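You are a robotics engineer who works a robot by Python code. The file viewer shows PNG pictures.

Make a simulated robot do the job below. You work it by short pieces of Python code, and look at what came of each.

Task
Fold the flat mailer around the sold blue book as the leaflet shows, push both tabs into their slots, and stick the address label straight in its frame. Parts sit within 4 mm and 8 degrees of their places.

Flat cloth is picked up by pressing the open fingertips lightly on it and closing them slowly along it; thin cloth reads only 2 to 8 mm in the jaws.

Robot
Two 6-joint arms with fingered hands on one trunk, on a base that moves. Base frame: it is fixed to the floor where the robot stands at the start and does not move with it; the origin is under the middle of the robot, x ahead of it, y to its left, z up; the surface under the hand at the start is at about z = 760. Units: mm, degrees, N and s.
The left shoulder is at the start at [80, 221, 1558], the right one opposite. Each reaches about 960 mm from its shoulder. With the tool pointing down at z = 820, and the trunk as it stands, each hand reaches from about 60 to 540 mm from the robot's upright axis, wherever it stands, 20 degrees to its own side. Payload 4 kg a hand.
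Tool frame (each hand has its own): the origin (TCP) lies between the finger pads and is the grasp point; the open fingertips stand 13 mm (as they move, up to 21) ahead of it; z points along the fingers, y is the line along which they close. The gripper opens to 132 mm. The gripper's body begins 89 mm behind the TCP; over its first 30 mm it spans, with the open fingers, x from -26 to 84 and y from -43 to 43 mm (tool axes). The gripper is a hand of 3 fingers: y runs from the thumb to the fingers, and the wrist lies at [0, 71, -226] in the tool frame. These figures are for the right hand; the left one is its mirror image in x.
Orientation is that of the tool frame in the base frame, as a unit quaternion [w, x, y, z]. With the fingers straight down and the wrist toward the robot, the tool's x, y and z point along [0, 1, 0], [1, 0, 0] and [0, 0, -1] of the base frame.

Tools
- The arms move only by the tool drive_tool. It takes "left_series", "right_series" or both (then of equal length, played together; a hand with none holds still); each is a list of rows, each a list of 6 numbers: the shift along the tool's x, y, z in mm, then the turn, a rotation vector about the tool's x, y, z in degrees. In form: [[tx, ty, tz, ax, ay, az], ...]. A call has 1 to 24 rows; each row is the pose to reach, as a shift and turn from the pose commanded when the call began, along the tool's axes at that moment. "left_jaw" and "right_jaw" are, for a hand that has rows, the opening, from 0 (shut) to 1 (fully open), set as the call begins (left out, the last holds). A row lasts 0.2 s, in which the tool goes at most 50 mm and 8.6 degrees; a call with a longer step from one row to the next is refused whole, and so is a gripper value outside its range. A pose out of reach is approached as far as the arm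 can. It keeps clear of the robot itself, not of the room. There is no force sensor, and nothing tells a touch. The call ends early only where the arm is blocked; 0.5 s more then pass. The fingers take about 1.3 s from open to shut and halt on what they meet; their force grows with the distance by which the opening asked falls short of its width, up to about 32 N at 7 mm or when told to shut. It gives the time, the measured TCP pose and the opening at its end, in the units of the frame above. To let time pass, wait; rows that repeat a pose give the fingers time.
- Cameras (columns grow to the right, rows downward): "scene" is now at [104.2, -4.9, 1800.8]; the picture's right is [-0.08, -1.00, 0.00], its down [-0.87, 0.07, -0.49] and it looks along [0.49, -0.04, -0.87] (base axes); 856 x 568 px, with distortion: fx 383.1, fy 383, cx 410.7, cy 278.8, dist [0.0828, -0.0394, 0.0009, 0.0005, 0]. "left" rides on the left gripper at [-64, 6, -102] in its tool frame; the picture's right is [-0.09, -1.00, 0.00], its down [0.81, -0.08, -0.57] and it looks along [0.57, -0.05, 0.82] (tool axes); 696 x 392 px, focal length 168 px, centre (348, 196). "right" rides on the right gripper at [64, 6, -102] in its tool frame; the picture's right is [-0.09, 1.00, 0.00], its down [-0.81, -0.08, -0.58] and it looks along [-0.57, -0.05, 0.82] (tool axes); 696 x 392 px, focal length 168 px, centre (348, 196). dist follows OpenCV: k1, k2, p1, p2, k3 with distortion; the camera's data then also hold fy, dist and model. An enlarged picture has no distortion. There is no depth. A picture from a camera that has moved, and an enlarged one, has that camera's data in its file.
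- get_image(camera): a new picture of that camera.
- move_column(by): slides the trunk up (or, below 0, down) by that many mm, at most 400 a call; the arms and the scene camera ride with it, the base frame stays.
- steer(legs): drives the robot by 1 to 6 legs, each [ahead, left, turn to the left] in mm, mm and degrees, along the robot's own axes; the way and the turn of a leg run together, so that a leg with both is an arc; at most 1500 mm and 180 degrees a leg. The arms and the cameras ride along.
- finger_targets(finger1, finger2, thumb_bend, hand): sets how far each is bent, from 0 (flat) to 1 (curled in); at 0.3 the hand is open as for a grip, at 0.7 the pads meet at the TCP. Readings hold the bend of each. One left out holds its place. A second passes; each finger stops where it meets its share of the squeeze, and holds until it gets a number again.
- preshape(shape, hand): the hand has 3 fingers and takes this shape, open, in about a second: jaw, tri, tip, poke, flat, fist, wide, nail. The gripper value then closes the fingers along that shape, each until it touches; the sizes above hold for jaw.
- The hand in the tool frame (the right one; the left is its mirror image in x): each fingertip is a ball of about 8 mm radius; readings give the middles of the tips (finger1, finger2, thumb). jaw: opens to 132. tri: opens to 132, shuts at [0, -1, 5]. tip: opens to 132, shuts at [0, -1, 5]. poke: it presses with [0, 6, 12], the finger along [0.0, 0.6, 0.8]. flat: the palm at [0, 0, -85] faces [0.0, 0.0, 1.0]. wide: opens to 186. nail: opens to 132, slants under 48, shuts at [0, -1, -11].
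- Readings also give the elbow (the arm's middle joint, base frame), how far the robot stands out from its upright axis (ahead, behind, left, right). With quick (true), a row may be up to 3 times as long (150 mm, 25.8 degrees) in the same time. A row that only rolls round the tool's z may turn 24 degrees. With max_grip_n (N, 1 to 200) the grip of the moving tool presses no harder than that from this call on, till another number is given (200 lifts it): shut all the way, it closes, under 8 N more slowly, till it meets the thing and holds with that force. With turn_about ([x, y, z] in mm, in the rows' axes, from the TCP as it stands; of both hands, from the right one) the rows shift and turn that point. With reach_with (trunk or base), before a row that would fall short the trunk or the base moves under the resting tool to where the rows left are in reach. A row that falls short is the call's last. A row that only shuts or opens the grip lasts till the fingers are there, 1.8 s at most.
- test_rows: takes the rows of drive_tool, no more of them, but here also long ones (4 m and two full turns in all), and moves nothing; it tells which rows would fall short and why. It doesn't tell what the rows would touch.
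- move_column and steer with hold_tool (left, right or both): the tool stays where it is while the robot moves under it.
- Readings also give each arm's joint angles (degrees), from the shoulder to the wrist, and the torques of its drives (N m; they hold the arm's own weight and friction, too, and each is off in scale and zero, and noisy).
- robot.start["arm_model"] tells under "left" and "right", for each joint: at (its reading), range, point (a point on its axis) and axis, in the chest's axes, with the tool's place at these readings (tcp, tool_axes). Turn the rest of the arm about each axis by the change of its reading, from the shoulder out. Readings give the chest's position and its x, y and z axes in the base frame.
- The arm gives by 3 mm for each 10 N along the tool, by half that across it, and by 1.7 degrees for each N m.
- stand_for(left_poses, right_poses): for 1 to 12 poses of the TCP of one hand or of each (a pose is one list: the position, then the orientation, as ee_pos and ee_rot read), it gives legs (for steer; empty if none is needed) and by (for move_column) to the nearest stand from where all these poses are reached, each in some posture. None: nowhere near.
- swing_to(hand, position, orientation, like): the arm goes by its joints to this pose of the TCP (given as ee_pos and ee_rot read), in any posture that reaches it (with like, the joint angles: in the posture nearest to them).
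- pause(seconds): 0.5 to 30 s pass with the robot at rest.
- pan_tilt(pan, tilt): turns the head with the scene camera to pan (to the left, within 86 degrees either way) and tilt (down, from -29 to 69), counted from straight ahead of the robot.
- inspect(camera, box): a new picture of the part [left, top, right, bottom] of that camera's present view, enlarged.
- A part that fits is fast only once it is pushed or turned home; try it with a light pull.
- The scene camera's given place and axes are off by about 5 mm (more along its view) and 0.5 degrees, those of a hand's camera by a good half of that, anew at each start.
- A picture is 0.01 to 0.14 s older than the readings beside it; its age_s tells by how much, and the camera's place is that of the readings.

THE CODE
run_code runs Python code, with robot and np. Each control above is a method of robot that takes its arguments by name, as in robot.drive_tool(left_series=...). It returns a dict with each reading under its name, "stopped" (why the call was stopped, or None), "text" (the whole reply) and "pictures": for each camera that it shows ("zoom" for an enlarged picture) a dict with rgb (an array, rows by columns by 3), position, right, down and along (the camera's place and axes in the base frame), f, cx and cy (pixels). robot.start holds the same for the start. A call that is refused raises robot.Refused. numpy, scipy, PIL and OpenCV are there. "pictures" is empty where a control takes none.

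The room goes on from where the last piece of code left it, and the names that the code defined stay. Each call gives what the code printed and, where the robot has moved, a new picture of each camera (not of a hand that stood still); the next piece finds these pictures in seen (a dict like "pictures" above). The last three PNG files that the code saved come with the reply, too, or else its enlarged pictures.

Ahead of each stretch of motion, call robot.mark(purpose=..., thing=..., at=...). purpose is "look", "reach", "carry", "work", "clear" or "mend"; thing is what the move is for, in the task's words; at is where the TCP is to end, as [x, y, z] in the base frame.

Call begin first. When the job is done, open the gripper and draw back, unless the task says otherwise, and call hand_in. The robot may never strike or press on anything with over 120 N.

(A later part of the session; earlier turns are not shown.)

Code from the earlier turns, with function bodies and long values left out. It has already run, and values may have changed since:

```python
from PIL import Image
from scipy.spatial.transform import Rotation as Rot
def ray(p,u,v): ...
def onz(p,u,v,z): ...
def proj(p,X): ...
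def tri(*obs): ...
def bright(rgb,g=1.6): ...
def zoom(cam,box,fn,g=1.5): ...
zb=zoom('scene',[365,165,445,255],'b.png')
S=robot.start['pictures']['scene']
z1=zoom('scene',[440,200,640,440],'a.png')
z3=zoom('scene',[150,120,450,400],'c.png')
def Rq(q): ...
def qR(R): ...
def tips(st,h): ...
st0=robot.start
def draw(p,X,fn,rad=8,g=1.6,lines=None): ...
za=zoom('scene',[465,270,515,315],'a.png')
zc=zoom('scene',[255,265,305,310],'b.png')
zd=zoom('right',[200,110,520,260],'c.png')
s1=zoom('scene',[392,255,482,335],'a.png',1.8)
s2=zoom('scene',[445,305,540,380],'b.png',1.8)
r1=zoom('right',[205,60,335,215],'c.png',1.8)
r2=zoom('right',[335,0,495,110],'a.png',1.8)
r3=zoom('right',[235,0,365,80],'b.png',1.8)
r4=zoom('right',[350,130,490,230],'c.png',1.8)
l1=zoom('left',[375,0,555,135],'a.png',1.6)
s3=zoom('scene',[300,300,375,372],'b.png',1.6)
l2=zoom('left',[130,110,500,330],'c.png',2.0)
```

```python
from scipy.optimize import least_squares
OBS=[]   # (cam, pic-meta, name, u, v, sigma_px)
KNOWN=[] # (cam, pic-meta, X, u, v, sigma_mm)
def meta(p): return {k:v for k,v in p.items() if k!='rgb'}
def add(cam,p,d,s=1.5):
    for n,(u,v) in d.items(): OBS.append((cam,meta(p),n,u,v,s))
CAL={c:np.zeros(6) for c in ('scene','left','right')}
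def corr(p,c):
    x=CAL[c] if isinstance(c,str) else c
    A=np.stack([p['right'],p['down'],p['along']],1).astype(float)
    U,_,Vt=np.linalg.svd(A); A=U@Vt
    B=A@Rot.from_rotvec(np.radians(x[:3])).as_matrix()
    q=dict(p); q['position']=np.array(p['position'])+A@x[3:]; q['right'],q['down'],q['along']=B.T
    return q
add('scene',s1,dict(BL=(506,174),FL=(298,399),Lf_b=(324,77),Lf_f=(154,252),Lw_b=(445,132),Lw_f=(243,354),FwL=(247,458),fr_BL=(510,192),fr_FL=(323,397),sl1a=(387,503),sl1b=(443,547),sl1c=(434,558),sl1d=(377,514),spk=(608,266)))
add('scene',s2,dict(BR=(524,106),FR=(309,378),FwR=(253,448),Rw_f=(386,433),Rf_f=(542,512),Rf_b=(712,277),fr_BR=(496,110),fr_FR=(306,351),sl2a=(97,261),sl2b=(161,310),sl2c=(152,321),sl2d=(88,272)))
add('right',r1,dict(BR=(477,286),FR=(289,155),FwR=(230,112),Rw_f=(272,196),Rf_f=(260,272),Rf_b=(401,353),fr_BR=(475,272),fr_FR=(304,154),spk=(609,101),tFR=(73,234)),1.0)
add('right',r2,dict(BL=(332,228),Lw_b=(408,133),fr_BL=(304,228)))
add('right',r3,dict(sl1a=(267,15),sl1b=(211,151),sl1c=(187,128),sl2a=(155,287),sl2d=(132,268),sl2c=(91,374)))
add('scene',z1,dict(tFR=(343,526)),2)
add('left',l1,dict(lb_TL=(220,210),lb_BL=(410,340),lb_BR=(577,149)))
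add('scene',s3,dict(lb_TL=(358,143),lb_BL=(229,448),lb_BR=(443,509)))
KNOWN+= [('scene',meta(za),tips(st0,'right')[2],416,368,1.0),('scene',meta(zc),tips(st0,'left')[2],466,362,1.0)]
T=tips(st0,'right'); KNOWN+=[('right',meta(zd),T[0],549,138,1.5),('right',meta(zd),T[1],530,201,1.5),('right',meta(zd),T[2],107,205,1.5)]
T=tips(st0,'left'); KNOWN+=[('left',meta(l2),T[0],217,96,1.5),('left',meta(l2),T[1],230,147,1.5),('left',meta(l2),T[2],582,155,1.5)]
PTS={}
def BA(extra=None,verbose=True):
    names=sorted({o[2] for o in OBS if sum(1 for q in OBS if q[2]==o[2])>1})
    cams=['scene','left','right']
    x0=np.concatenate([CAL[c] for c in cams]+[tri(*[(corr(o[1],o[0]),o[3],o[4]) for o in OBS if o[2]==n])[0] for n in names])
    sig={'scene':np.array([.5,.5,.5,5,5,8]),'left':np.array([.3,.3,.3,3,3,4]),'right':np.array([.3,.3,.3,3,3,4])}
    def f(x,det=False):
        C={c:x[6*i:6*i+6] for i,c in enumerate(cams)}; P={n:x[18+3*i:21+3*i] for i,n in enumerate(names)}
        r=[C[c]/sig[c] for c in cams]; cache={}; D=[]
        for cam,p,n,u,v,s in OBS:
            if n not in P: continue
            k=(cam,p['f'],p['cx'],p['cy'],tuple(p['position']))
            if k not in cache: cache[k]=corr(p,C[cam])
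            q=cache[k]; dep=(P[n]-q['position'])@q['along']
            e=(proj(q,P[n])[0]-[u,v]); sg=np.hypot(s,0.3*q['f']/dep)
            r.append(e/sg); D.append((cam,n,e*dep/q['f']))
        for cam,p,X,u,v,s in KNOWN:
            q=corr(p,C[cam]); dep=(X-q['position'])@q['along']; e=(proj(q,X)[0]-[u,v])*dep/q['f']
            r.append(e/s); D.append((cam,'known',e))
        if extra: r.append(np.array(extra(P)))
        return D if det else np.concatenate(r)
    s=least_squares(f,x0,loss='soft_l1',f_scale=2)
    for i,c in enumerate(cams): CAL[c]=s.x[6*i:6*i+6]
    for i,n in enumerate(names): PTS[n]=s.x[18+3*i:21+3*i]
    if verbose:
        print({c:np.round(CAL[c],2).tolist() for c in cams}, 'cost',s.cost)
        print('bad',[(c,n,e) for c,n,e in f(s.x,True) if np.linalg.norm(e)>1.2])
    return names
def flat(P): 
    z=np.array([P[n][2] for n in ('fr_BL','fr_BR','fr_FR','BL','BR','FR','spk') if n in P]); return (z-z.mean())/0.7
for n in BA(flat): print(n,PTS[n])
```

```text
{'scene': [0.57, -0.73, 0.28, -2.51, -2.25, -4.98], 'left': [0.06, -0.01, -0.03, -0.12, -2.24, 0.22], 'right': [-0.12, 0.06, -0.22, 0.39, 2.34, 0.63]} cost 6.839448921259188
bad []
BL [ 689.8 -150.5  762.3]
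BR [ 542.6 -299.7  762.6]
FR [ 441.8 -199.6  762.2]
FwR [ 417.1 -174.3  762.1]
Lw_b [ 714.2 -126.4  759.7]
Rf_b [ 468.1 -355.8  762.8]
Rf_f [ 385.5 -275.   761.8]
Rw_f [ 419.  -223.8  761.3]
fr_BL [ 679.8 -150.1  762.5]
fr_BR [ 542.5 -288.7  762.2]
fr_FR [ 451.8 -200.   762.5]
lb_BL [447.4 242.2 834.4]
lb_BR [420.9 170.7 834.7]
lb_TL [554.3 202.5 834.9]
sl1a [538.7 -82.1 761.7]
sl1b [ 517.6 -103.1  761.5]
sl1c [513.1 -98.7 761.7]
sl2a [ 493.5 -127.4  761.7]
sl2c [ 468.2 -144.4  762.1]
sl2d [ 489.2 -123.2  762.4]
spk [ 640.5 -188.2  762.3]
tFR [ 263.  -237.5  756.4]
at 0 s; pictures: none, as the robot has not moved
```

```python
cs=lambda p:corr(p,'scene'); cr=lambda p:corr(p,'right'); cl=lambda p:corr(p,'left')
M={}
for cam,p,n,u,v,s in OBS:
    if n.startswith('lb') or n=='tFR': continue
    M.setdefault(n,[]).append(onz(corr(p,cam),u,v,762.3))
M={n:np.mean(v,0) for n,v in M.items()}
O=np.mean([M[n] for n in('BL','BR','FL','FR')],0)
U=(M['BR']-M['BL'])+(M['FR']-M['FL']); V=(M['BL']-M['FL'])+(M['BR']-M['FR'])
a1=np.arctan2(U[1],U[0])+np.pi/2; a2=np.arctan2(V[1],V[0]); print(np.degrees([a1,a2]))
ang=0.6*a1+0.4*a2
def frame(O,ang):
    V=np.array([np.cos(ang),np.sin(ang),0]); U=np.array([V[1],-V[0],0]); return np.array([O[0],O[1],760.]),np.stack([U,V,[0,0,1]],1)
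MO,MR=frame(O,ang)
toM=lambda X:(np.array(X)-MO)@MR
fromM=lambda x:MO+np.array(x,float)@MR.T
print(MO,np.degrees(ang))
for n in M: print(n,toM(M[n]))
for n,uv in dict(lidL=(578,87),lidR=(227,351),strip0=(292,304),strip1=(327,316),tab0=(333,310),tab1=(346,317),tab2=(380,292),tab3=(373,282),tedge1=(292,306),tedge2=(421,338),tedge3=(0,241)).items():
    print(n,toM(onz(cr(r4),*uv,762.3)))
print('table',[toM(onz(cr(r1),*uv,760)) for uv in [(73,234),(260,276),(556,345),(0,60)]])
print('table',[(onz(cr(r1),*uv,760)) for uv in [(73,234),(260,276),(556,345),(0,60)]])
for n,uv in dict(b_nearR=(430,513),b_farR=(478,325),b_nearL=(377,509),wall1=(0,205),wall2=(856,385)).items():
    print(n,onz(cs(zb),*uv,760))
for z in (950,960,970):
    print(z,[onz(cs(zb),*uv,z) for uv in [(354,250),(417,257),(473,56),(413,48)]])
for n,uv in dict(lfBR=(125,368)).items(): print(n,onz(cs(s1),*uv,760),toM(onz(cs(s1),*uv,760)))
print(onz(cs(z3),631,270,761),toM(onz(cs(z3),631,270,761)))
for z in (960,1000,1040): print(z,onz(cs(z3),620,183,z),onz(cs(z3),381,165,z))
print('disp',[onz(cs(s3),*uv,760) for uv in [(570,499),(670,230)]],[onz(cs(s3),*uv,833) for uv in [(335,65),(648,146),(540,432),(213,343)]],onz(cs(s3),564,197,834.7))
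```

```text
[-44.4 -44.9]
[ 565.6 -174.9  760. ] -44.61713843575077
BL [-104.6   71.2    2.3]
FL [-105.2  -71.8    2.3]
Lf_b [-197.9   58.3    2.3]
Lf_f [-197.9  -57.9    2.3]
Lw_b [-138.2   70.8    2.3]
Lw_f [-136.5  -70.6    2.3]
FwL [-104.3 -106.2    2.3]
fr_BL [-97.8  64.1   2.3]
fr_FL [-97.7 -64.3   2.3]
sl1a [-47.1 -84.4   2.3]
sl1b [-17.4 -84.6   2.3]
sl1c [-17.3 -90.9   2.3]
sl1d [-47.1 -91.    2.3]
spk [-43.1  62.6   2.3]
BR [105.2  71.4   2.3]
FR [104.6 -70.8   2.3]
FwR [ 103.8 -106.     2.3]
Rw_f [137.4 -70.    2.3]
Rf_f [197.6 -57.9   2.3]
Rf_b [197.5  57.8   2.3]
fr_BR [97.2 63.5  2.3]
fr_FR [ 97.9 -63.4   2.3]
sl2a [ 16.8 -84.8   2.3]
sl2b [ 46.9 -85.1   2.3]
sl2c [ 46.7 -90.7   2.3]
sl2d [ 16.9 -90.7   2.3]
lidL [-103.4  260.2    2.3]
lidR [104.8 259.    2.3]
strip0 [ 57.7 260.3   2.3]
strip1 [ 50.8 282.3   2.3]
tab0 [ 45.9 281.3   2.3]
tab1 [ 44.4 291.1   2.3]
tab2 [ 21.6 290.7   2.3]
tab3 [ 19.9 281.9   2.3]
tedge1 [ 58.6 261.5   2.3]
tedge2 [ 26.6 337.3   2.3]
tedge3 [127.  110.8   2.3]
table [array([ 253.4, -169.1,    0. ]), array([202.8, -57.2,   0. ]), array([110.4, 152.8,   0. ]), array([ 160. , -214.9,    0. ])]
table [array([ 267.3, -236.5,  760. ]), array([ 382.5, -279. ,  760. ]), array([ 596.8, -360.8,  760. ]), array([ 300.3, -137.9,  760. ])]
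b_nearR [827.9 -26.1 760. ]
b_farR [949.6 -60.7 760. ]
b_nearL [832.8   1.3 760. ]
wall1 [1058.7  201.3  760. ]
wall2 [ 891.4 -259.2  760. ]
950 [array([844.2,   2.7, 950. ]), array([837.5, -25.6, 950. ]), array([959.6, -60.7, 950. ]), array([967.4, -32.3, 950. ])]
960 [array([835.5,   2.6, 960. ]), array([829. , -25.3, 960. ]), array([949.6, -60. , 960. ]), array([957.3, -32. , 960. ])]
970 [array([826.9,   2.6, 970. ]), array([820.4, -25.1, 970. ]), array([939.6, -59.3, 970. ]), array([947.2, -31.6, 970. ])]
lfBR [609.9  22.3 760. ] [-171.5 -107.     0. ]
[799.4 -14.6 761. ] [-278.3   53.8    1. ]
960 [811.8  -6.5 960. ] [873.6 327.2 960. ]
1000 [ 778.4   -6.3 1000. ] [ 837.2  311.6 1000. ]
1040 [ 744.9   -6.1 1040. ] [ 800.8  296.  1040. ]
disp [array([445.3, 139.4, 760. ]), array([544.4, 101.9, 760. ])] [array([586.2, 211.9, 833. ]), array([545.8, 101.6, 833. ]), array([445.1, 139.3, 833. ]), array([485.3, 249.6, 833. ])] [528.2 130.8 834.7]
at 0 s; pictures: none, as the robot has not moved
```

```python
_=zoom('scene',[288,250,316,270],'a.png',2.0)
_=zoom('left',[268,105,302,150],'b.png',2.0)
Image.open('b.png').rotate(-90,expand=True).save('b.png')
_=zoom('left',[140,40,180,115],'c.png',2.0)
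Image.open('c.png').rotate(-90,expand=True).save('c.png')
```

```text
at 0 s; pictures: a.png, b.png, c.png
```

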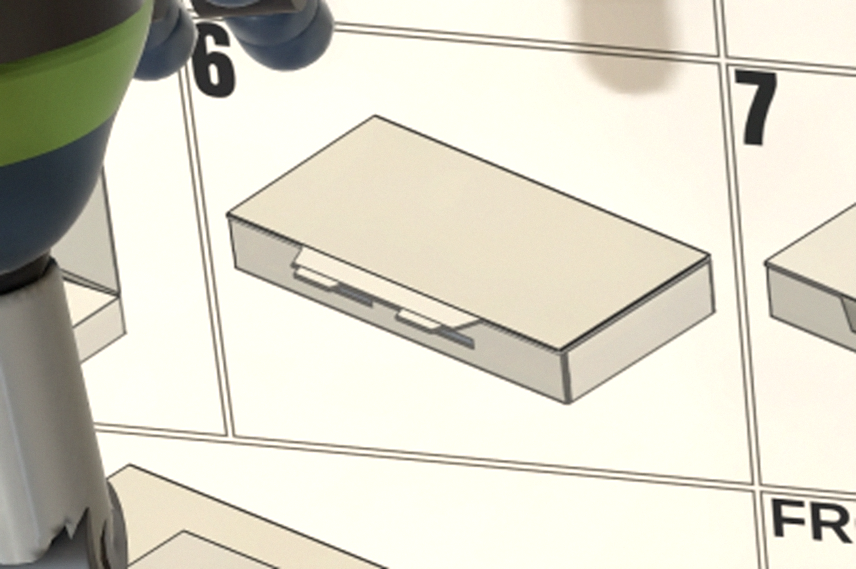

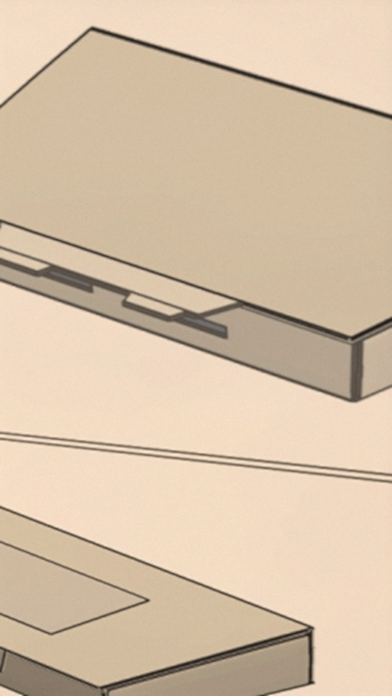

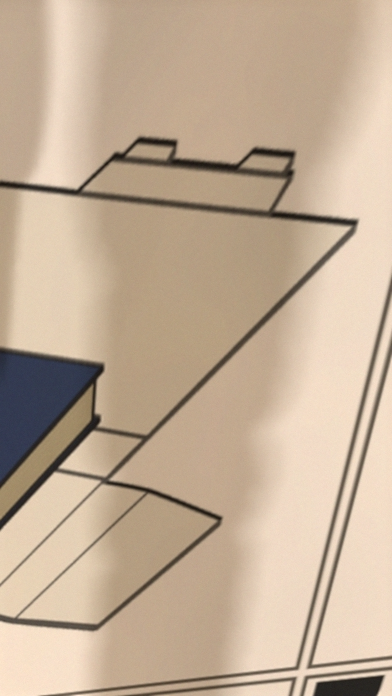

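```python
AM=robot.start['arm_model']
JI=[0,1,3,4,5,6]
def FK(h,q,links=False):
    m=AM[h]; R=np.eye(3); t=np.zeros(3); pts=[]
    for i in range(7):
        p=np.array(m['point'][i]); pts.append(R@p+t)
        if i==2: continue
        a=np.array(m['axis'][i]); a=a/np.linalg.norm(a)
        Ri=Rot.from_rotvec(a*np.radians(q[i]-m['at'][i])).as_matrix()
        t=t+R@(p-Ri@p); R=R@Ri
    TA=np.array(m['tool_axes']).T; U_,_,Vt=np.linalg.svd(TA); TA=U_@Vt
    out=(R@np.array(m['tcp'])+t, R@TA)
    return out+(pts,) if links else out
def chest(st): return np.array(st['chest position']),np.array(st['chest axes']).T
def chest_at(x,y,hd,z):
    R=Rot.from_euler('z',hd,degrees=True).as_matrix(); return np.array([x,y,z])+R@[5,0,0],R
def IK(h,P,R,ch,q0):
    c,C=ch; Pc=C.T@(np.array(P)-c); Rc=C.T@R
    lo=np.array([AM[h]['range'][i][0] for i in JI])-1; hi=np.array([AM[h]['range'][i][1] for i in JI])+1
    def full(x):
        q=np.zeros(7); q[JI]=x; return q
    def f(x):
        p,r=FK(h,full(x)); return np.concatenate([p-Pc,np.degrees(Rot.from_matrix(Rc.T@r).as_rotvec())*3])
    s=least_squares(f,np.clip(np.array(q0,float)[JI],lo+.1,hi-.1),bounds=(lo,hi),max_nfev=40,xtol=1e-4,ftol=1e-4)
    return full(s.x),float(np.linalg.norm(s.fun))
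def margin(h,q): return min(min(q[i]-AM[h]['range'][i][0],AM[h]['range'][i][1]-q[i]) for i in JI)
def IKall(h,P,R,ch):
    sols=[]
    for r5 in(-120,-40,40,120):
        for p6 in(-70,70):
            for r7 in(-110,0,110):
                q,e=IK(h,P,R,ch,[0,30,0,70,r5,p6,r7])
                if e<1 and not any(np.abs(q-s).max()<3 for s in sols): sols.append(q)
    return sols
def Rzy(z,y):
    z=np.array(z,float); z/=np.linalg.norm(z); y=np.array(y,float); y=y-z*(y@z); y/=np.linalg.norm(y)
    return np.stack([np.cross(y,z),y,z],1)
def rot(ax,deg): 
    ax=np.array(ax,float); return Rot.from_rotvec(ax/np.linalg.norm(ax)*np.radians(deg)).as_matrix()
for h in('left','right'):
    c,C=chest(st0); p,r=FK(h,st0[h+'_joint angles']); print(c+C@p,st0[h+'_ee_pos'])
Uu,Vv,Zz=MR.T
bk_dir=np.array([121.7,-34.6,0]); bk_dir/=np.linalg.norm(bk_dir); bk_left=np.cross(Zz,bk_dir)
bk_c=np.array([892,-29,957.])
import time; t0=time.time()
for zc in(1557,1450,1350):
    ch=chest_at(174,211,-44.6,zc)
    print('chest',zc)
    print(' L book',IKall('left',bk_c-[0,0,25],Rzy([0,0,-1],-bk_left),ch))
    print(' R place',IKall('right',fromM([0,0,22]),Rzy([0,0,-1],Vv),ch))
print(time.time()-t0)
for n,uv in dict(baseFL=(358,468),baseFR=(478,466),baseF=(415,457),leg=(457,440),leg2=(463,415)).items():
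    print(n,[onz(cs(S),*uv,z) for z in (0,200,300,400)])
```

```text
[632.8 282.7 987.5] [635.7, 283.4, 985.3]
[ 597.6 -221.4  944. ] [599.5, -220.5, 942.3]
chest 1557
 L book []
 R place []
chest 1450
 L book [array([   4.6,   46.3,    0. ,   39.4,  -36.8, -102. ,  -68.5]), array([  4.6,  46.3,   0. ,  39.3, 143.2, 102. , 111.5])]
 R place []
chest 1350
 L book [array([   4.6,   45.5,    0. ,   57.6,  -40.6, -115.6,  -80. ]), array([  4.6,  45.5,   0. ,  57.5, 139.4, 115.6, 100. ])]
 R place []
3.178741931915283
baseFL [array([247.4, 231.5,   0. ]), array([231.5, 205.6, 200. ]), array([223.5, 192.6, 300. ]), array([215.6, 179.7, 400. ])]
baseFR [array([ 216.8, -268.8,    0. ]), array([ 204.3, -239.3,  200. ]), array([ 198. , -224.5,  300. ]), array([ 191.8, -209.8,  400. ])]
baseF [array([268.9,  -9.4,   0. ]), array([250.7,  -8.6, 200. ]), array([241.5,  -8.3, 300. ]), array([232.4,  -7.9, 400. ])]
leg [array([ 320.7, -195.8,    0. ]), array([ 296.7, -174.3,  200. ]), array([ 284.7, -163.6,  300. ]), array([ 272.7, -152.9,  400. ])]
leg2 [array([ 419.6, -236.9,    0. ]), array([ 384.6, -210.9,  200. ]), array([ 367.1, -197.9,  300. ]), array([ 349.7, -184.9,  400. ])]
at 0 s; pictures: none, as the robot has not moved
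```

```python
class Arm:
    def __init__(s,h):
        s.h=h; p,R,pts=FK(h,np.zeros(7),True); s.R0=R
        s.S=pts[1]; s.E=pts[3]; s.W=pts[5]; s.w=R.T@(s.W-p)
        m=AM[h]; ax=[]; Rr=np.eye(3)
        for i in range(7):
            a=np.array(m['axis'][i],float); ax.append(Rr@a/(np.linalg.norm(a)+1e-12))
            if i!=2: Rr=Rr@rot(a,-m['at'][i])
        s.ax=ax; s.lo=np.array([r[0] for r in m['range']]); s.hi=np.array([r[1] for r in m['range']])
        a=s.E-s.S; b=s.W-s.E
        s.L1=np.hypot(a[0],a[2]); s.L2=np.hypot(b[0],b[2]); s.a1=np.arctan2(a[2],a[0]); s.a2=np.arctan2(b[2],b[0])
    def ik(s,P,R,ch):
        c,C=ch; Pc=C.T@(np.array(P,float)-c); Rc=C.T@R; W=Pc+Rc@s.w; d=W-s.S
        yaw=np.arctan2(d[1],d[0]); r=np.hypot(d[0],d[1]); D=np.hypot(r,d[2])
        if D>s.L1+s.L2 or D<abs(s.L1-s.L2): return []
        e=np.arccos((D*D-s.L1**2-s.L2**2)/(2*s.L1*s.L2))
        t1=np.arctan2(d[2],r)-np.arctan2(s.L2*np.sin(e),s.L1+s.L2*np.cos(e))
        q=np.zeros(7); q[0]=np.degrees(yaw)*np.sign(s.ax[0][2]); q[1]=np.degrees(t1-s.a1); q[3]=np.degrees(e-(s.a2-s.a1))
        R3=rot(s.ax[0],q[0])@rot(s.ax[1],q[1])@rot(s.ax[3],q[3])
        Rw=R3.T@Rc@s.R0.T
        zz=s.ax[4]; yy=s.ax[5]-zz*(zz@s.ax[5]); yy/=np.linalg.norm(yy); B=np.stack([np.cross(yy,zz),yy,zz],1)
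        sg=np.sign(s.ax[6]@zz)
        a,b,g=Rot.from_matrix(B.T@Rw@B).as_euler('ZYZ',degrees=True)
        out=[]; wrap=lambda x:(x+180)%360-180
        for aa,bb,gg in((a,b,g),(a+180,-b,g+180)):
            qq=q.copy(); qq[4:]=wrap(aa),bb,wrap(gg*sg); out.append(qq)
        return out
    def marg(s,q): return float(np.min(np.minimum(q-s.lo,s.hi-q)[JI]))
ARM={h:Arm(h) for h in('left','right')}
import warnings; warnings.filterwarnings('ignore')
for h in ARM:
    A=ARM[h]; print(A.L1,A.L2,A.w,A.ax[4]@A.ax[6],A.ik(st0[h+'_ee_pos'],Rq(st0[h+'_ee_rot']),chest(st0)))
def show(h,P,R,ch):
    return ' | '.join(str(np.round(q[JI]).astype(int).tolist())+('ok' if ARM[h].marg(q)>0 else 'X') for q in ARM[h].ik(P,R,ch))
for zc in(1450,1350):
  for back in (550,450):
    b=fromM([0,-back,0]); ch=chest_at(b[0],b[1],-44.6,zc); print(zc,back)
    for yaw in range(-180,180,45):
        print('  ',yaw,show('right',fromM([0,0,22]),Rzy([0,0,-1],rot(Zz,yaw)@Vv),ch))
```

```text
376.9292853719759 344.0308904631826 [  -0.1   70.6 -225.7] 0.9999999996357172 [array([  5.8,  50.5,   0. ,  22.2, 176.1, 112.6, 174.1]), array([   5.8,   50.5,    0. ,   22.2,   -3.9, -112.6,   -5.9])]
376.89311421479835 344.1181613934434 [   0.    70.7 -225.6] 0.9999999985211173 [array([  -0.1,   39.9,    0. ,   34.9, -179.8,  114.9, -179.9]), array([  -0.1,   39.9,    0. ,   34.9,    0.2, -114.9,    0.1])]
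1450 550
   -180 [-29, 13, 68, 155, 48, 40]ok | [-29, 13, 68, -25, -48, -140]ok
   -135 [-22, 13, 69, -160, 46, -32]ok | [-22, 13, 69, 20, -46, 148]ok
   -90 [-18, 20, 58, -139, 70, -84]ok | [-18, 20, 58, 41, -70, 96]ok
   -45 [-18, 33, 37, -145, 91, -123]ok | [-18, 33, 37, 35, -91, 57]ok
   0 
   45 
   90 [-32, 35, 33, 147, 92, 128]ok | [-32, 35, 33, -33, -92, -52]ok
   135 [-33, 21, 56, 139, 73, 89]ok | [-33, 21, 56, -41, -73, -91]ok
1450 450
   -180 [-36, -1, 85, 152, 54, 47]ok | [-36, -1, 85, -28, -54, -133]ok
   -135 [-28, -2, 87, -165, 47, -23]X | [-28, -2, 87, 15, -47, 157]ok
   -90 [-22, 4, 80, -141, 72, -76]ok | [-22, 4, 80, 39, -72, 104]ok
   -45 [-22, 13, 69, -143, 98, -113]ok | [-22, 13, 69, 37, -98, 67]ok
   0 [-27, 20, 58, -161, 114, -151]ok | [-27, 20, 58, 19, -114, 29]ok
   45 [-33, 22, 56, 171, 117, 167]X | [-33, 22, 56, -9, -117, -13]X
   90 [-38, 16, 65, 149, 105, 126]ok | [-38, 16, 65, -31, -105, -54]ok
   135 [-40, 7, 77, 140, 82, 90]ok | [-40, 7, 77, -40, -82, -90]ok
1350 550
   -180 [-29, 12, 87, 160, 64, 32]ok | [-29, 12, 87, -20, -64, -148]ok
   -135 [-22, 11, 88, -164, 63, -26]ok | [-22, 11, 88, 16, -63, 154]ok
   -90 [-18, 17, 79, -142, 84, -72]ok | [-18, 17, 79, 38, -84, 108]ok
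   -45 [-18, 27, 65, -143, 108, -110]ok | [-18, 27, 65, 37, -108, 70]ok
   0 [-22, 35, 52, -163, 123, -153]X | [-22, 35, 52, 17, -123, 27]X
   45 [-27, 35, 51, 167, 124, 159]X | [-27, 35, 51, -13, -124, -21]X
   90 [-32, 28, 63, 144, 111, 115]ok | [-32, 28, 63, -36, -111, -65]ok
   135 [-33, 19, 78, 141, 87, 77]ok | [-33, 19, 78, -39, -87, -103]ok
1350 450
   -180 [-36, -1, 103, 156, 70, 38]ok | [-36, -1, 103, -24, -70, -142]ok
   -135 [-28, -3, 104, -168, 64, -19]X | [-28, -3, 104, 12, -64, 161]ok
   -90 [-22, 3, 98, -143, 85, -66]ok | [-22, 3, 98, 37, -85, 114]ok
   -45 [-22, 11, 88, -140, 112, -102]ok | [-22, 11, 88, 40, -112, 78]ok
   0 [-27, 17, 79, -157, 131, -144]X | [-27, 17, 79, 23, -131, 36]X
   45 [-33, 19, 78, 169, 135, 163]X | [-33, 19, 78, -11, -135, -17]X
   90 [-38, 14, 84, 144, 120, 116]X | [-38, 14, 84, -36, -120, -64]X
   135 [-40, 6, 95, 140, 95, 80]ok | [-40, 6, 95, -40, -95, -100]ok
at 0 s; pictures: none, as the robot has not moved
```

```python
l3=zoom('left',[480,0,696,130],'a.png',3.0)
r5=zoom('right',[0,0,240,140],'b.png',3.0)
s4=zoom('scene',[150,330,600,568],'c.png',2.5)
TO=np.array([267.3,-236.5,760]); Td=np.array([329.5,-124.3,0]); Td/=np.linalg.norm(Td); Tl=np.cross(Zz,Td); TR=np.stack([Td,Tl,Zz],1)
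toT=lambda X:(np.array(X)-TO)@TR
print(np.degrees(np.arctan2(Td[1],Td[0])),toT([1058.7,201.3,760]),toT([891.4,-259.2,760]))
def onplane(p,u,v,P0,n):
    o,d=ray(p,u,v); return o+d*((P0-o)@n)/(d@n)
X=onplane(cs(S),651,161,TO+600*Td,Td); print('shelf back',X,toT(X)); X2=onz(cs(S),648,217,X[2]); print(X2,toT(X2),toM(X2))
print([toT(onz(cs(S),*uv,760)) for uv in [(507,427),(260,348),(130,315)]])
```

```text
-20.668393475050532 [585.9 689.    0. ] [591.9 199.    0. ]
shelf back [ 766.  -614.4 1127.3] [ 600.  -177.6  367.3]
[ 603.8 -546.9 1127.3] [ 424.4 -171.7  367.3] [238.  288.5 367.3]
[array([-12.7, -13.5,   0. ]), array([  2.5, 690.2,   0. ]), array([  -5.8, 1100. ,    0. ])]
at 0 s; pictures: a.png, b.png, c.png
```

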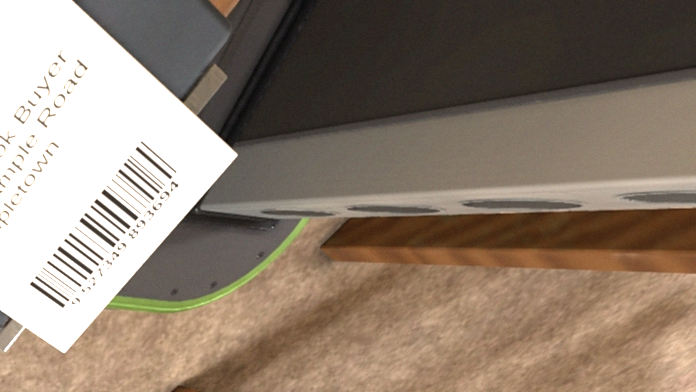

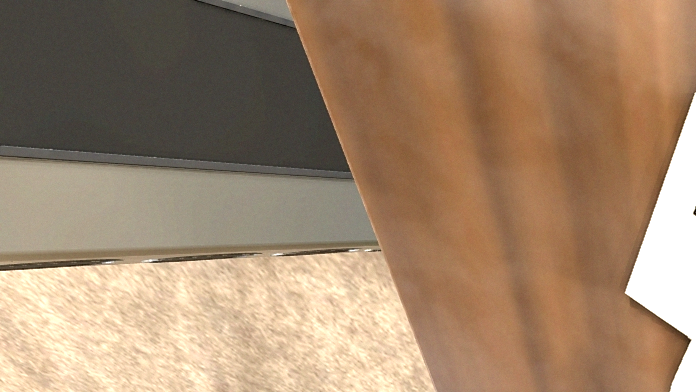

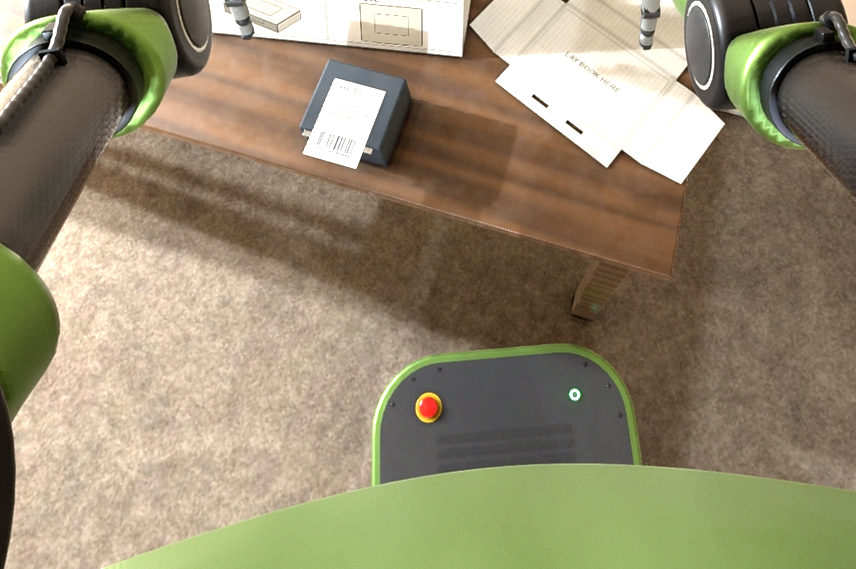

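```python
for z in(200,300): print(z,'col',onz(cl(l3),197,208,z),onz(cl(l3),275,226,z),'baseedge',onz(cl(l3),170,311,z),'base',[onz(cs(s4),*uv,z) for uv in[(373,450),(400,372),(500,347),(610,362),(640,450)]])
print('leg',[onz(cs(s4),*uv,0) for uv in[(572,314),(595,320)]])
def mdir(x): return MR@np.array(x,float)
def mR(z,y): return Rzy(mdir(z),mdir(y))
s45=np.sqrt(.5)
keys=[('left',np.array([892,-29,912.]),Rzy([0,0,-1],-bk_left)),
('left',np.array([880,-29,1040.]),Rzy([0,0,-1],-bk_left)),
('left',fromM([-30,0,200]),mR([1,0,-1],[1,0,1])),
('right',fromM([10,0,160]),mR([-1,0,-1],[0,-1,0])),
('right',fromM([0,0,22]),mR([0,0,-1],[0,-1,0])),
('left',fromM([-150,-30,64]),mR([0,1,-1],[0,1,1])),
('left',fromM([-200,30,10]),mR([0.4,0,-1],[1,0,0])),
('right',fromM([200,30,0]),mR([-0.4,0,-1],[-1,0,0])),
('right',fromM([110,230,-5]),mR([-0.5,0,-1],[-1,0,0])),
('right',fromM([110,230,-5]),mR([-1,0,-.5],[0,0,1])),
('right',fromM([80,70,150]),mR([-1,0,-.5],[0,0,1])),
('left',fromM([0,-100,64]),mR([0,1,-1],[0,1,1])),
('right',fromM([0,-100,64]),mR([0,1,-1],[0,1,1])),
('right',fromM([30,-90,30]),mR([0,1,-.5],[0,1,1])),
]
def best(h,P,R,ch):
    s=[q for q in ARM[h].ik(P,R,ch) if q[5]<0]
    if not s: return -99
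    q=s[0]; return min(ARM[h].marg(q),q[3]-18)
res=[]
for hd in(-25,-35,-45):
  for u0 in(-40,0,40,80):
    for back in(440,480,520,560):
      for zc in(1400,1450,1500,1557):
        b=fromM([u0,-back,0]); ch=chest_at(b[0],b[1],hd,zc)
        m=[best(h,P,R,ch) for h,P,R in keys]; res.append((round(min(m)),hd,u0,back,zc,np.round(m).astype(int).tolist(),b[:2],toT(b)[:2]))
res.sort(key=lambda r:-r[0])
for r in res[:15]: print(r)
print([r for r in res if r[4]==1557][:3])
```

```text
200 col [-121.4  110.8  200. ] [-246.3  119.6  200. ] baseedge [-170.4  233.4  200. ] base [array([ 90.6, 243.8, 200. ]), array([216.5, 192.2, 200. ]), array([245.5,  -4.1, 200. ]), array([ 202.6, -214.7,  200. ]), array([  53.3, -247.3,  200. ])]
300 col [-35.4 122.8 300. ] [-146.2  130.6  300. ] baseedge [-78.8 231.6 300. ] base [array([ 91.4, 228.5, 300. ]), array([209.5, 180.1, 300. ]), array([236.6,  -4. , 300. ]), array([ 196.4, -201.5,  300. ]), array([  56.4, -232. ,  300. ])]
leg [array([ 318. , -171.1,    0. ]), array([ 301.6, -220.7,    0. ])]
(-6, -25, 80, 440, 1400, [9, -6, -3, 22, 46, 22, 28, 21, 31, 15, 12, 22, 20, 35], array([196.2,  77.2]), array([-177.2,  268.4]))
(-9, -25, 40, 440, 1400, [6, -9, -2, 15, 43, 22, 26, 23, 32, 12, 10, 21, 21, 38], array([224.3, 105.7]), array([-161.,  305.]))
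(-12, -25, 0, 440, 1400, [3, -12, -1, 5, 38, 22, 25, 26, 32, 7, 7, 21, 24, 33], array([252.4, 134.2]), array([-144.8,  341.5]))
(-99, -25, -40, 440, 1400, [0, -15, 0, -4, 31, 22, 23, 28, 33, -99, 5, 20, 22, 27], array([280.5, 162.6]), array([-128.5,  378.1]))
(-99, -25, -40, 440, 1450, [7, -10, 8, -5, 35, 30, 32, 36, 24, -99, 13, 29, 32, 31], array([280.5, 162.6]), array([-128.5,  378.1]))
(-99, -25, -40, 440, 1500, [16, -4, 16, 2, 40, 39, 31, 44, -99, -99, 21, 37, 35, 35], array([280.5, 162.6]), array([-128.5,  378.1]))
(-99, -25, -40, 440, 1557, [-99, 3, 25, 12, 49, 49, -99, 45, -99, -99, 30, 37, 39, 41], array([280.5, 162.6]), array([-128.5,  378.1]))
(-99, -25, -40, 480, 1400, [7, -10, 2, -2, 26, 22, 27, 27, 24, -99, 7, 21, 24, 30], array([252. , 190.7]), array([-165.1,  394.3]))
(-99, -25, -40, 480, 1450, [9, -5, 10, -8, 30, 30, 34, 35, -99, -99, 14, 29, 33, 33], array([252. , 190.7]), array([-165.1,  394.3]))
(-99, -25, -40, 480, 1500, [-99, 1, 18, 0, 35, 39, 12, 44, -99, -99, 22, 38, 39, 37], array([252. , 190.7]), array([-165.1,  394.3]))
(-99, -25, -40, 480, 1557, [-99, 9, 28, 9, 43, 49, -99, 37, -99, -99, 32, 42, 42, 43], array([252. , 190.7]), array([-165.1,  394.3]))
(-99, -25, -40, 520, 1400, [-99, -4, 6, 0, 22, 23, 31, 28, -99, -99, 9, 22, 25, 33], array([223.6, 218.8]), array([-201.6,  410.6]))
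(-99, -25, -40, 520, 1450, [-99, 2, 13, -7, 26, 31, 15, 36, -99, -99, 16, 30, 33, 36], array([223.6, 218.8]), array([-201.6,  410.6]))
(-99, -25, -40, 520, 1500, [-99, 9, 21, -2, 30, 40, -99, 45, -99, -99, 24, 39, 41, 40], array([223.6, 218.8]), array([-201.6,  410.6]))
(-99, -25, -40, 520, 1557, [-99, -99, 31, 8, 39, 42, -99, 25, -99, -99, 35, 38, 46, 46], array([223.6, 218.8]), array([-201.6,  410.6]))
[(-99, -25, -40, 440, 1557, [-99, 3, 25, 12, 49, 49, -99, 45, -99, -99, 30, 37, 39, 41], array([280.5, 162.6]), array([-128.5,  378.1])), (-99, -25, -40, 480, 1557, [-99, 9, 28, 9, 43, 49, -99, 37, -99, -99, 32, 42, 42, 43], array([252. , 190.7]), array([-165.1,  394.3])), (-99, -25, -40, 520, 1557, [-99, -99, 31, 8, 39, 42, -99, 25, -99, -99, 35, 38, 46, 46], array([223.6, 218.8]), array([-201.6,  410.6]))]
at 0 s; pictures: none, as the robot has not moved
```

```python
def legclear(x,y,hd):
    R=rot(Zz,hd)[:2,:2]; o=[]
    for L in([318,-171],[301,-221]):
        p=np.abs(R.T@(np.array(L)-[x,y])); o.append(np.linalg.norm(np.maximum(p-[130,130],0))-125)
    return min(o)
for hd,u0,back in[(-45,0,480),(-45,-40,460),(-35,-20,480),(-35,0,490),(-30,-20,490),(-25,-20,490)]:
    b=fromM([u0,-back,0]); print(hd,u0,back,b[:2],'leg',round(legclear(b[0],b[1],hd)))
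    for zc in(1350,1400,1450,1500):
        ch=chest_at(b[0],b[1],hd,zc)
        print('   ',zc,np.round([best(h,P,R,ch) for h,P,R in keys]).astype(int).tolist())
```

```text
-45 0 480 [223.9 162.3] leg 52
    1350 [-6, -18, -11, 18, 28, 15, 15, 17, -99, -99, 6, 13, 12, 35]
    1400 [0, -14, -3, 13, 32, 23, 23, 25, -99, -99, 14, 21, 21, 44]
    1450 [6, -10, 5, 7, 36, 31, 32, 33, -99, -99, 21, 29, 29, 48]
    1500 [13, -4, 13, 0, 42, 40, 41, 40, -99, -99, 29, 38, 37, 51]
-45 -40 460 [266.3 176.7] leg 47
    1350 [-10, -22, -11, 12, 24, 15, 13, 18, 12, -99, 3, 12, 14, 30]
    1400 [-4, -18, -3, 6, 28, 23, 21, 26, -99, -99, 11, 20, 22, 39]
    1450 [2, -14, 5, 0, 32, 31, 29, 34, -99, -99, 18, 28, 31, 41]
    1500 [9, -9, 13, -7, 37, 39, 38, 44, -99, -99, 26, 37, 39, 45]
-35 -20 480 [238.  176.5] leg 48
    1350 [-4, -17, -9, 12, 26, 14, 16, 18, 24, -99, 3, 12, 14, 30]
    1400 [2, -13, -1, 7, 30, 22, 24, 26, -99, -99, 10, 21, 23, 38]
    1450 [9, -9, 7, 1, 34, 30, 33, 34, -99, -99, 18, 29, 31, 40]
    1500 [17, -3, 15, -7, 39, 39, 32, 43, -99, -99, 26, 37, 39, 44]
-35 0 490 [216.8 169.3] leg 49
    1350 [-2, -15, -8, 16, 28, 14, 17, 17, 16, -99, 4, 12, 13, 32]
    1400 [4, -11, -1, 10, 32, 22, 25, 25, -99, -99, 11, 21, 22, 41]
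    1450 [11, -6, 7, 4, 36, 30, 34, 33, -99, -99, 19, 29, 30, 43]
    1500 [11, -1, 15, -3, 41, 39, 29, 42, -99, -99, 27, 38, 38, 47]
-30 -20 490 [230.9 183.5] leg 56
    1350 [-1, -15, -6, 11, 25, 13, 18, 18, 28, -99, 2, 12, 15, 29]
    1400 [6, -10, 1, 5, 29, 22, 26, 26, 4, -99, 9, 21, 23, 36]
    1450 [14, -5, 9, -1, 33, 30, 36, 34, -99, -99, 17, 29, 31, 39]
    1500 [-99, 0, 17, -7, 38, 39, 19, 43, -99, -99, 25, 38, 39, 42]
-25 -20 490 [230.9 183.5] leg 58
    1350 [3, -12, -5, 8, 25, 14, 20, 18, 29, -99, 1, 13, 16, 27]
    1400 [10, -8, 2, 2, 28, 22, 28, 26, 19, -99, 8, 21, 24, 33]
    1450 [-99, -3, 10, -4, 32, 30, 31, 34, -99, -99, 16, 29, 32, 36]
    1500 [-99, 3, 18, -4, 37, 39, 4, 43, -99, -99, 23, 38, 40, 40]
at 0 s; pictures: none, as the robot has not moved
```

```python
from scipy.spatial.transform import Slerp
from scipy.interpolate import PchipInterpolator
ST=st0
CMD={h:(np.array(st0[h+'_ee_pos'],float),Rq(st0[h+'_ee_rot'])) for h in ARM}
def pose(h,st=None):
    st=st or ST; return np.array(st[h+'_ee_pos'],float),Rq(st[h+'_ee_rot'])
def sync(*hs):
    for h in hs or ARM: CMD[h]=pose(h)
def angle(Ra,Rb): return np.degrees(np.linalg.norm(Rot.from_matrix(Ra.T@Rb).as_rotvec()))
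def path(start,wps,v=40,w=7.5,n=None,smooth=True,ease=True):
    # wps: (P,R) or (P,R,v); returns list of poses, one per row
    Ps=[start[0]]+[np.array(x[0],float) for x in wps]; Rs=[start[1]]+[x[1] for x in wps]
    t=[0]
    for i,x in enumerate(wps):
        vv=x[2] if len(x)>2 else v
        t.append(t[-1]+max(np.linalg.norm(Ps[i+1]-Ps[i])/vv,angle(Rs[i],Rs[i+1])/w,0.05))
    t=np.array(t); sl=Slerp(t,Rot.from_matrix(np.array(Rs)))
    pf=PchipInterpolator(t,np.array(Ps)) if smooth and len(wps)>1 else (lambda s:np.stack([np.interp(s,t,np.array(Ps)[:,k]) for k in range(3)],-1))
    N=n or int(np.ceil(t[-1]))+(1 if ease and t[-1]>2 else 0)
    while True:
        if ease and N>3:
            wt=np.ones(N); wt[0]=.55; wt[-1]=.45; s=np.cumsum(wt)/wt.sum()*t[-1]
        else: s=np.arange(1,N+1)/N*t[-1]
        s=np.clip(s,0,t[-1]); out=list(zip(pf(s),sl(s).as_matrix())); al=[start]+out
        if all(np.linalg.norm(a[0]-b[0])<49 and angle(a[1],b[1])<8.4 for a,b in zip(al,al[1:])): return out
        N+=1
def rows(start,poses):
    P0,R0=start
    return [np.round(np.concatenate([R0.T@(P-P0),np.degrees(Rot.from_matrix(R0.T@R).as_rotvec())]),3).tolist() for P,R in poses]
def report(hs=('left','right')):
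    for h in hs:
        P,R=pose(h); print(h,'M',toM(P),'err(M)',(P-CMD[h][0])@MR,'ang',round(angle(R,CMD[h][1]),1),'w',ST[h+'_grip_width'],'q',np.round(np.array(ST[h+'_joint angles'])[JI]).astype(int).tolist())
    print('t',ST['time_s'],'stopped',ST['stopped'],'chest',ST['chest position'])
def drive(left=None,right=None,lj=None,rj=None,quiet=False,**kw):
    global ST
    S_={h:list(p) for h,p in(('left',left),('right',right)) if p}
    N=max(len(p) for p in S_.values())
    for h in S_: S_[h]+=[S_[h][-1]]*(N-len(S_[h]))
    k=int(np.ceil(N/24)); cuts=np.linspace(0,N,k+1).round().astype(int)
    for a,b in zip(cuts,cuts[1:]):
        args=dict(kw)
        for h in S_:
            args[h+'_series']=rows(CMD[h],S_[h][a:b]); j=lj if h=='left' else rj
            if j is not None and a==0: args[h+'_jaw']=float(j)
        ST=robot.drive_tool(**args)
        for h in S_: CMD[h]=S_[h][b-1]
        if ST['stopped']: print('STOPPED',ST['stopped'],ST['text'][:600]); break
    if not quiet: report(list(S_))
    return ST
# clearance model
def sdbox(X,c,R,half):
    q=np.abs((X-c)@R)-half; return np.linalg.norm(np.maximum(q,0),axis=-1)+np.minimum(q.max(-1),0)
lf0=np.array([610,22.3,760]); lf_l=np.array([0.19,0.98,0]); lf_l/=np.linalg.norm(lf_l); lf_up=np.array([756,-6,1027])-lf0; lf_h=np.linalg.norm(lf_up); lfR=Rzy(lf_up,lf_l)
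OBST={'leaflet':(lf0+lf_up/2+lf_l*200,lfR,np.array([3,200,lf_h/2])),
 'disp':(np.array([515.5,175.5,797]),TR,np.array([55,60,38])),
 'table':(TO+TR@[295,800,-15],TR,np.array([295,800,15])),
 'wall':(TO+TR@[650,0,500],TR,np.array([52,3000,1500])),
 'shelf':(TO+TR@[512,-570,490],TR,np.array([92,400,150]))}
def spheres(h,P,R,op=132,q=None,ch=None):
    sx=1 if h=='right' else -1; y=op/2+8; L=[]
    for x,s in((12,1),(-12,1),(0,-1)):
        for f in np.linspace(0,1,5):
            k=max(y,45)+3
            yy=np.interp(f,[0,.4,1],[y,k,35]); L.append((x,s*yy,5-100*f,9+4*f))
    L+=[(0,0,-110,40),(0,10,-145,42),(0,35,-180,42),(0,71,-226,58),(sx*64,6,-102,22),(sx*45,6,-115,14)]
    L=np.array(L,float); X=P+L[:,:3]@R.T; r=L[:,3]
    if q is not None:
        pts=FK(h,q,True)[2]; E=ch[0]+ch[1]@pts[3]; W=P+R@[0,71,-226]
        X=np.vstack([X]+[W+(E-W)*f for f in np.linspace(.15,1,7)]); r=np.concatenate([r,[50]*6+[65]])
    return X,r
def check(h,poses,op=132,ch=None,other=None,skip=()):
    ch=ch or chest(ST); mm=(999,); cl_={}; qs=[]
    for i,(P,R) in enumerate(poses):
        s=[q for q in ARM[h].ik(P,R,ch) if q[5]<0]
        if not s: print(h,'row',i,'unreachable'); continue
        q=s[0]; qs.append(q); m=ARM[h].marg(q)
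        if m<mm[0]: mm=(round(m),i,np.round(q[JI]).astype(int).tolist())
        X,r=spheres(h,P,R,op,q,ch)
        for n,o in OBST.items():
            d=sdbox(X,*o)-r; 
            if n not in skip and d.min()<cl_.get(n,(80,))[0]: cl_[n]=(round(d.min()),i,int(d.argmin()))
        if other is not None:
            oh='left' if h=='right' else 'right'; Po,Ro=other[0][min(i,len(other[0])-1)]
            so=[q for q in ARM[oh].ik(Po,Ro,ch) if q[5]<0]
            Y,ry=spheres(oh,Po,Ro,other[1],so[0] if so else None,ch); d=np.linalg.norm(X[:,None]-Y[None],axis=2)-r[:,None]-ry[None]
            if d.min()<cl_.get('hand',(150,))[0]: cl_['hand']=(round(d.min()),i,tuple(int(a) for a in np.unravel_index(d.argmin(),d.shape)))
    jump=np.abs(np.diff(np.array(qs),axis=0)).max() if len(qs)>1 else 0
    print(h,len(poses),'rows; margin',mm,'jump',round(jump),'end',np.round(qs[-1][JI]).astype(int).tolist() if qs else None,cl_)
HD=-38.; B1=np.array([224,176,0.]); DZ=-85
x0,y0,h0=st0['robot x, y, heading']; Rb=rot(Zz,HD-h0)
pre=lambda P,R:(Rb.T@(np.array(P)-B1-[0,0,DZ])+[x0,y0,0],Rb.T@R)
def tiltpick(t): return Rzy(-Zz*np.cos(np.radians(t))+bk_dir*np.sin(np.radians(t)),-bk_left)
Lpre=(np.array([868,-75,1005.]),tiltpick(17))
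Rwait=(fromM([190,-40,215]),rot(Zz,-25)@mR([-.55,0,-1],[0,-1,0]))
ch1=chest_at(B1[0],B1[1],HD,1557.5+DZ)
check('left',[Lpre],80,ch1); check('right',[Rwait],186,ch1,other=([Lpre],80))
check('left',path(Lpre,[(np.array([885,-27,985.]),tiltpick(12)),(np.array([892,-29,912.]),tiltpick(10))]),80,ch1)
pl=path(CMD['left'],[pre(*Lpre)]); 
Rmid=Rzy([0.1,.2,-1],[0,1,0]); e=pre(*Rwait)
pr=path(CMD['right'],[((CMD['right'][0]+e[0])/2,Rmid),e])
print(pre(*Lpre)[0],e[0]); check('left',pl,100,other=(pr,132)); check('right',pr)
# sweep while driving
for f in np.linspace(0,1,6):
    Rf=rot(Zz,(HD-h0)*f); b=B1*f; P,R=pre(*Lpre); P2,R2=e
    c=chest_at(b[0],b[1],HD*f,1557.5); check('left',[(Rf@P+b,Rf@R)],80,c); check('right',[(Rf@P2+b,Rf@R2)],132,c)
```

```text
left 1 rows; margin (4, 0, [-12, 30, 75, -45, -111, -65]) jump 0 end [-12, 30, 75, -45, -111, -65] {'leaflet': (57, 0, 19), 'wall': (67, 0, 0)}
right 1 rows; margin (12, 0, [20, -21, 128, 16, -62, -160]) jump 0 end [20, -21, 128, 16, -62, -160] {}
left 5 rows; margin (4, 0, [-9, 29, 77, -44, -111, -68]) jump 7 end [-5, 30, 60, -40, -100, -63] {'leaflet': (32, 3, 19), 'wall': (61, 4, 0)}
[ 664.4  196.  1090. ] [ 425.1 -252.6 1060. ]
left 11 rows; margin (-6, 4, [-3, 38, 53, -26, -121, -32]) jump 8 end [-12, 30, 75, -45, -111, -65] {'leaflet': (66, 0, 5)}
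right 22 rows; margin (-4, 3, [-2, 28, 58, -15, -119, -27]) jump 12 end [21, -20, 128, 16, -62, -160] {}
left 1 rows; margin (4, 0, [-12, 30, 75, -45, -111, -64]) jump 0 end [-12, 30, 75, -45, -111, -64] {}
right 1 rows; margin (12, 0, [21, -20, 127, 16, -62, -160]) jump 0 end [21, -20, 127, 16, -62, -160] {}
left 1 rows; margin (4, 0, [-12, 30, 75, -45, -111, -64]) jump 0 end [-12, 30, 75, -45, -111, -64] {'leaflet': (54, 0, 0)}
right 1 rows; margin (12, 0, [21, -20, 127, 16, -62, -160]) jump 0 end [21, -20, 127, 16, -62, -160] {}
left 1 rows; margin (4, 0, [-12, 30, 75, -45, -111, -64]) jump 0 end [-12, 30, 75, -45, -111, -64] {'leaflet': (47, 0, 5)}
right 1 rows; margin (12, 0, [21, -20, 127, 16, -62, -160]) jump 0 end [21, -20, 127, 16, -62, -160] {}
left 1 rows; margin (4, 0, [-12, 30, 75, -45, -111, -64]) jump 0 end [-12, 30, 75, -45, -111, -64] {'leaflet': (68, 0, 10)}
right 1 rows; margin (12, 0, [21, -20, 127, 16, -62, -160]) jump 0 end [21, -20, 127, 16, -62, -160] {}
left 1 rows; margin (4, 0, [-12, 30, 75, -45, -111, -64]) jump 0 end [-12, 30, 75, -45, -111, -64] {}
right 1 rows; margin (12, 0, [21, -20, 127, 16, -62, -160]) jump 0 end [21, -20, 127, 16, -62, -160] {}
left 1 rows; margin (4, 0, [-12, 30, 75, -45, -111, -65]) jump 0 end [-12, 30, 75, -45, -111, -65] {'wall': (66, 0, 0)}
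right 1 rows; margin (12, 0, [21, -20, 127, 16, -62, -160]) jump 0 end [21, -20, 127, 16, -62, -160] {}
at 0 s; pictures: none, as the robot has not moved
```

```python
def bookR(th,psi): return rot(Zz,psi)@rot(Vv,th)@MR   # columns: long,w,n
def Lgrip(c,B,t=10,depth=45): return c+B[:,0]*(-98+depth), Rzy(B[:,0]*np.cos(np.radians(t))+B[:,1]*np.sin(np.radians(t)),B[:,2])
def Rgrip(c,B,off=5,s=5): return c+B[:,2]*off+B[:,0]*s, Rzy(-B[:,2],-B[:,1])
out=[]
for th in(35,45,55,65):
  for psi in(-20,-10,0,10,20):
    for u in(-20,30):
      for v in(20,70,120):
        c=fromM([u,v,150]); B=bookR(th,psi)
        a=best('left',*Lgrip(c,B),ch1); b=best('right',*Rgrip(c,B),ch1); b2=best('right',*Rgrip(c,B,80),ch1)
        out.append((round(min(a,b,b2)),th,psi,u,v,round(a),round(b),round(b2)))
out.sort(reverse=True); print(out[:12])
c=fromM([0,70,150]); B=bookR(50,0)
check('left',[Lgrip(c,B)],30,ch1,other=([Rgrip(c,B)],186)); check('right',[Rgrip(c,B,110),Rgrip(c,B)],186,ch1)
```

```text
[(32, 35, -20, -20, 120, 32, 43, 36), (28, 45, -20, -20, 120, 28, 37, 30), (28, 35, -20, 30, 70, 28, 35, 28), (27, 35, -20, 30, 120, 31, 33, 27), (26, 35, -20, -20, 70, 26, 46, 34), (24, 35, -20, 30, 20, 24, 37, 26), (23, 45, -20, -20, 70, 23, 40, 31), (23, 35, -10, -20, 20, 23, 30, 23), (22, 35, -10, -20, 70, 26, 27, 22), (22, 35, -20, -20, 20, 22, 41, 27), (20, 45, -20, 30, 120, 30, 25, 20), (20, 45, -20, -20, 20, 20, 43, 30)]
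left 1 rows; margin (19, 0, [-20, 16, 88, -2, -96, -70]) jump 0 end [-20, 16, 88, -2, -96, -70] {'hand': (57, 0, (5, 15))}
right 2 rows; margin (-6, 1, [4, 1, 88, 49, -47, -178]) jump 16 end [4, 1, 88, 49, -47, -178] {}
at 0 s; pictures: none, as the robot has not moved
```

```python
HC=fromM([-10,80,150]); HB=bookR(45,-15)
Rwait=Rgrip(HC,HB,125)
check('left',[Lgrip(HC,HB)],30,ch1,other=([Rgrip(HC,HB)],186)); check('right',[Rwait,Rgrip(HC,HB)],186,ch1)
eL=pre(*Lpre); eR=pre(*Rwait)
pl=path(CMD['left'],[(np.array([645,262,1005.]),Rzy([.22,0,-1],[1,-.5,0])),eL],v=25,w=6)
pr=path(CMD['right'],[(np.array([595,-220,955.]),Rzy([.17,0,-1],[1,.45,0])),(np.array([575,-205,1020.]),Rzy([.15,.35,-1],[0,1,0])),eR],w=8.2)
print(eR[0]); check('left',pl,100,other=(pr,132)); check('right',pr)
for f in np.linspace(0,1,4):
    Rf=rot(Zz,(HD-h0)*f); b=B1*f
    check('right',[(Rf@eR[0]+b,Rf@eR[1])],132,chest_at(b[0],b[1],HD*f,1557.5))
N=max(len(pl),len(pr))
print(robot.test_rows(left_series=rows(CMD['left'],pl+[pl[-1]]*(N-len(pl)))[:24],right_series=rows(CMD['right'],pr)[:24])['text'])
```

```text
left 1 rows; margin (24, 0, [-15, 22, 76, 5, -91, -89]) jump 0 end [-15, 22, 76, 5, -91, -89] {'hand': (57, 0, (5, 15))}
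right 2 rows; margin (17, 0, [9, -7, 113, 28, -56, -155]) jump 18 end [-4, -3, 95, 20, -37, -147] {}
[ 533.7 -153.4 1079.9]
left 14 rows; margin (-2, 2, [3, 40, 45, -12, -117, -18]) jump 9 end [-12, 30, 75, -45, -111, -65] {'leaflet': (65, 0, 5)}
right 22 rows; margin (-2, 1, [-2, 33, 49, -7, -117, -10]) jump 10 end [9, -7, 113, 28, -56, -155] {}
right 1 rows; margin (16, 0, [9, -7, 113, 28, -56, -156]) jump 0 end [9, -7, 113, 28, -56, -156] {}
right 1 rows; margin (16, 0, [9, -7, 113, 28, -56, -156]) jump 0 end [9, -7, 113, 28, -56, -156] {}
right 1 rows; margin (16, 0, [9, -7, 113, 28, -56, -156]) jump 0 end [9, -7, 113, 28, -56, -156] {}
right 1 rows; margin (16, 0, [9, -7, 113, 28, -56, -156]) jump 0 end [9, -7, 113, 28, -56, -156] {}
left hand would fall short: row 2, 3, 4, 5, 6, 7, 8, 9, 10, 11, 12, 13, 14, 15, 16, 17, 18, 19, 20, 21, 22 (row 2: joint 5 at its end (1 is at the shoulder); short by 5.0 mm and 6.0 degrees; another posture of the arm reaches the last pose; with reach_with the robot looks for a place from which the rows are in reach)
right hand would fall short: row 2, 3, 4, 5, 6, 7, 8 (row 2: joint 5 at its end (1 is at the shoulder); short by 7.0 mm and 9.0 degrees; another posture of the arm reaches the last pose; with reach_with the robot looks for a place from which the rows are in reach)
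left fingertips at the last pose, as now bent (base frame): [[680.0, 123.0, 1084.0], [701.0, 131.0, 1091.0], [634.0, 265.0, 1088.0]]
right fingertips at the last pose, as now bent (base frame): [[462.0, -131.0, 1069.0], [468.0, -115.0, 1086.0], [603.0, -179.0, 1079.0]]
at 0 s; pictures: scene
```

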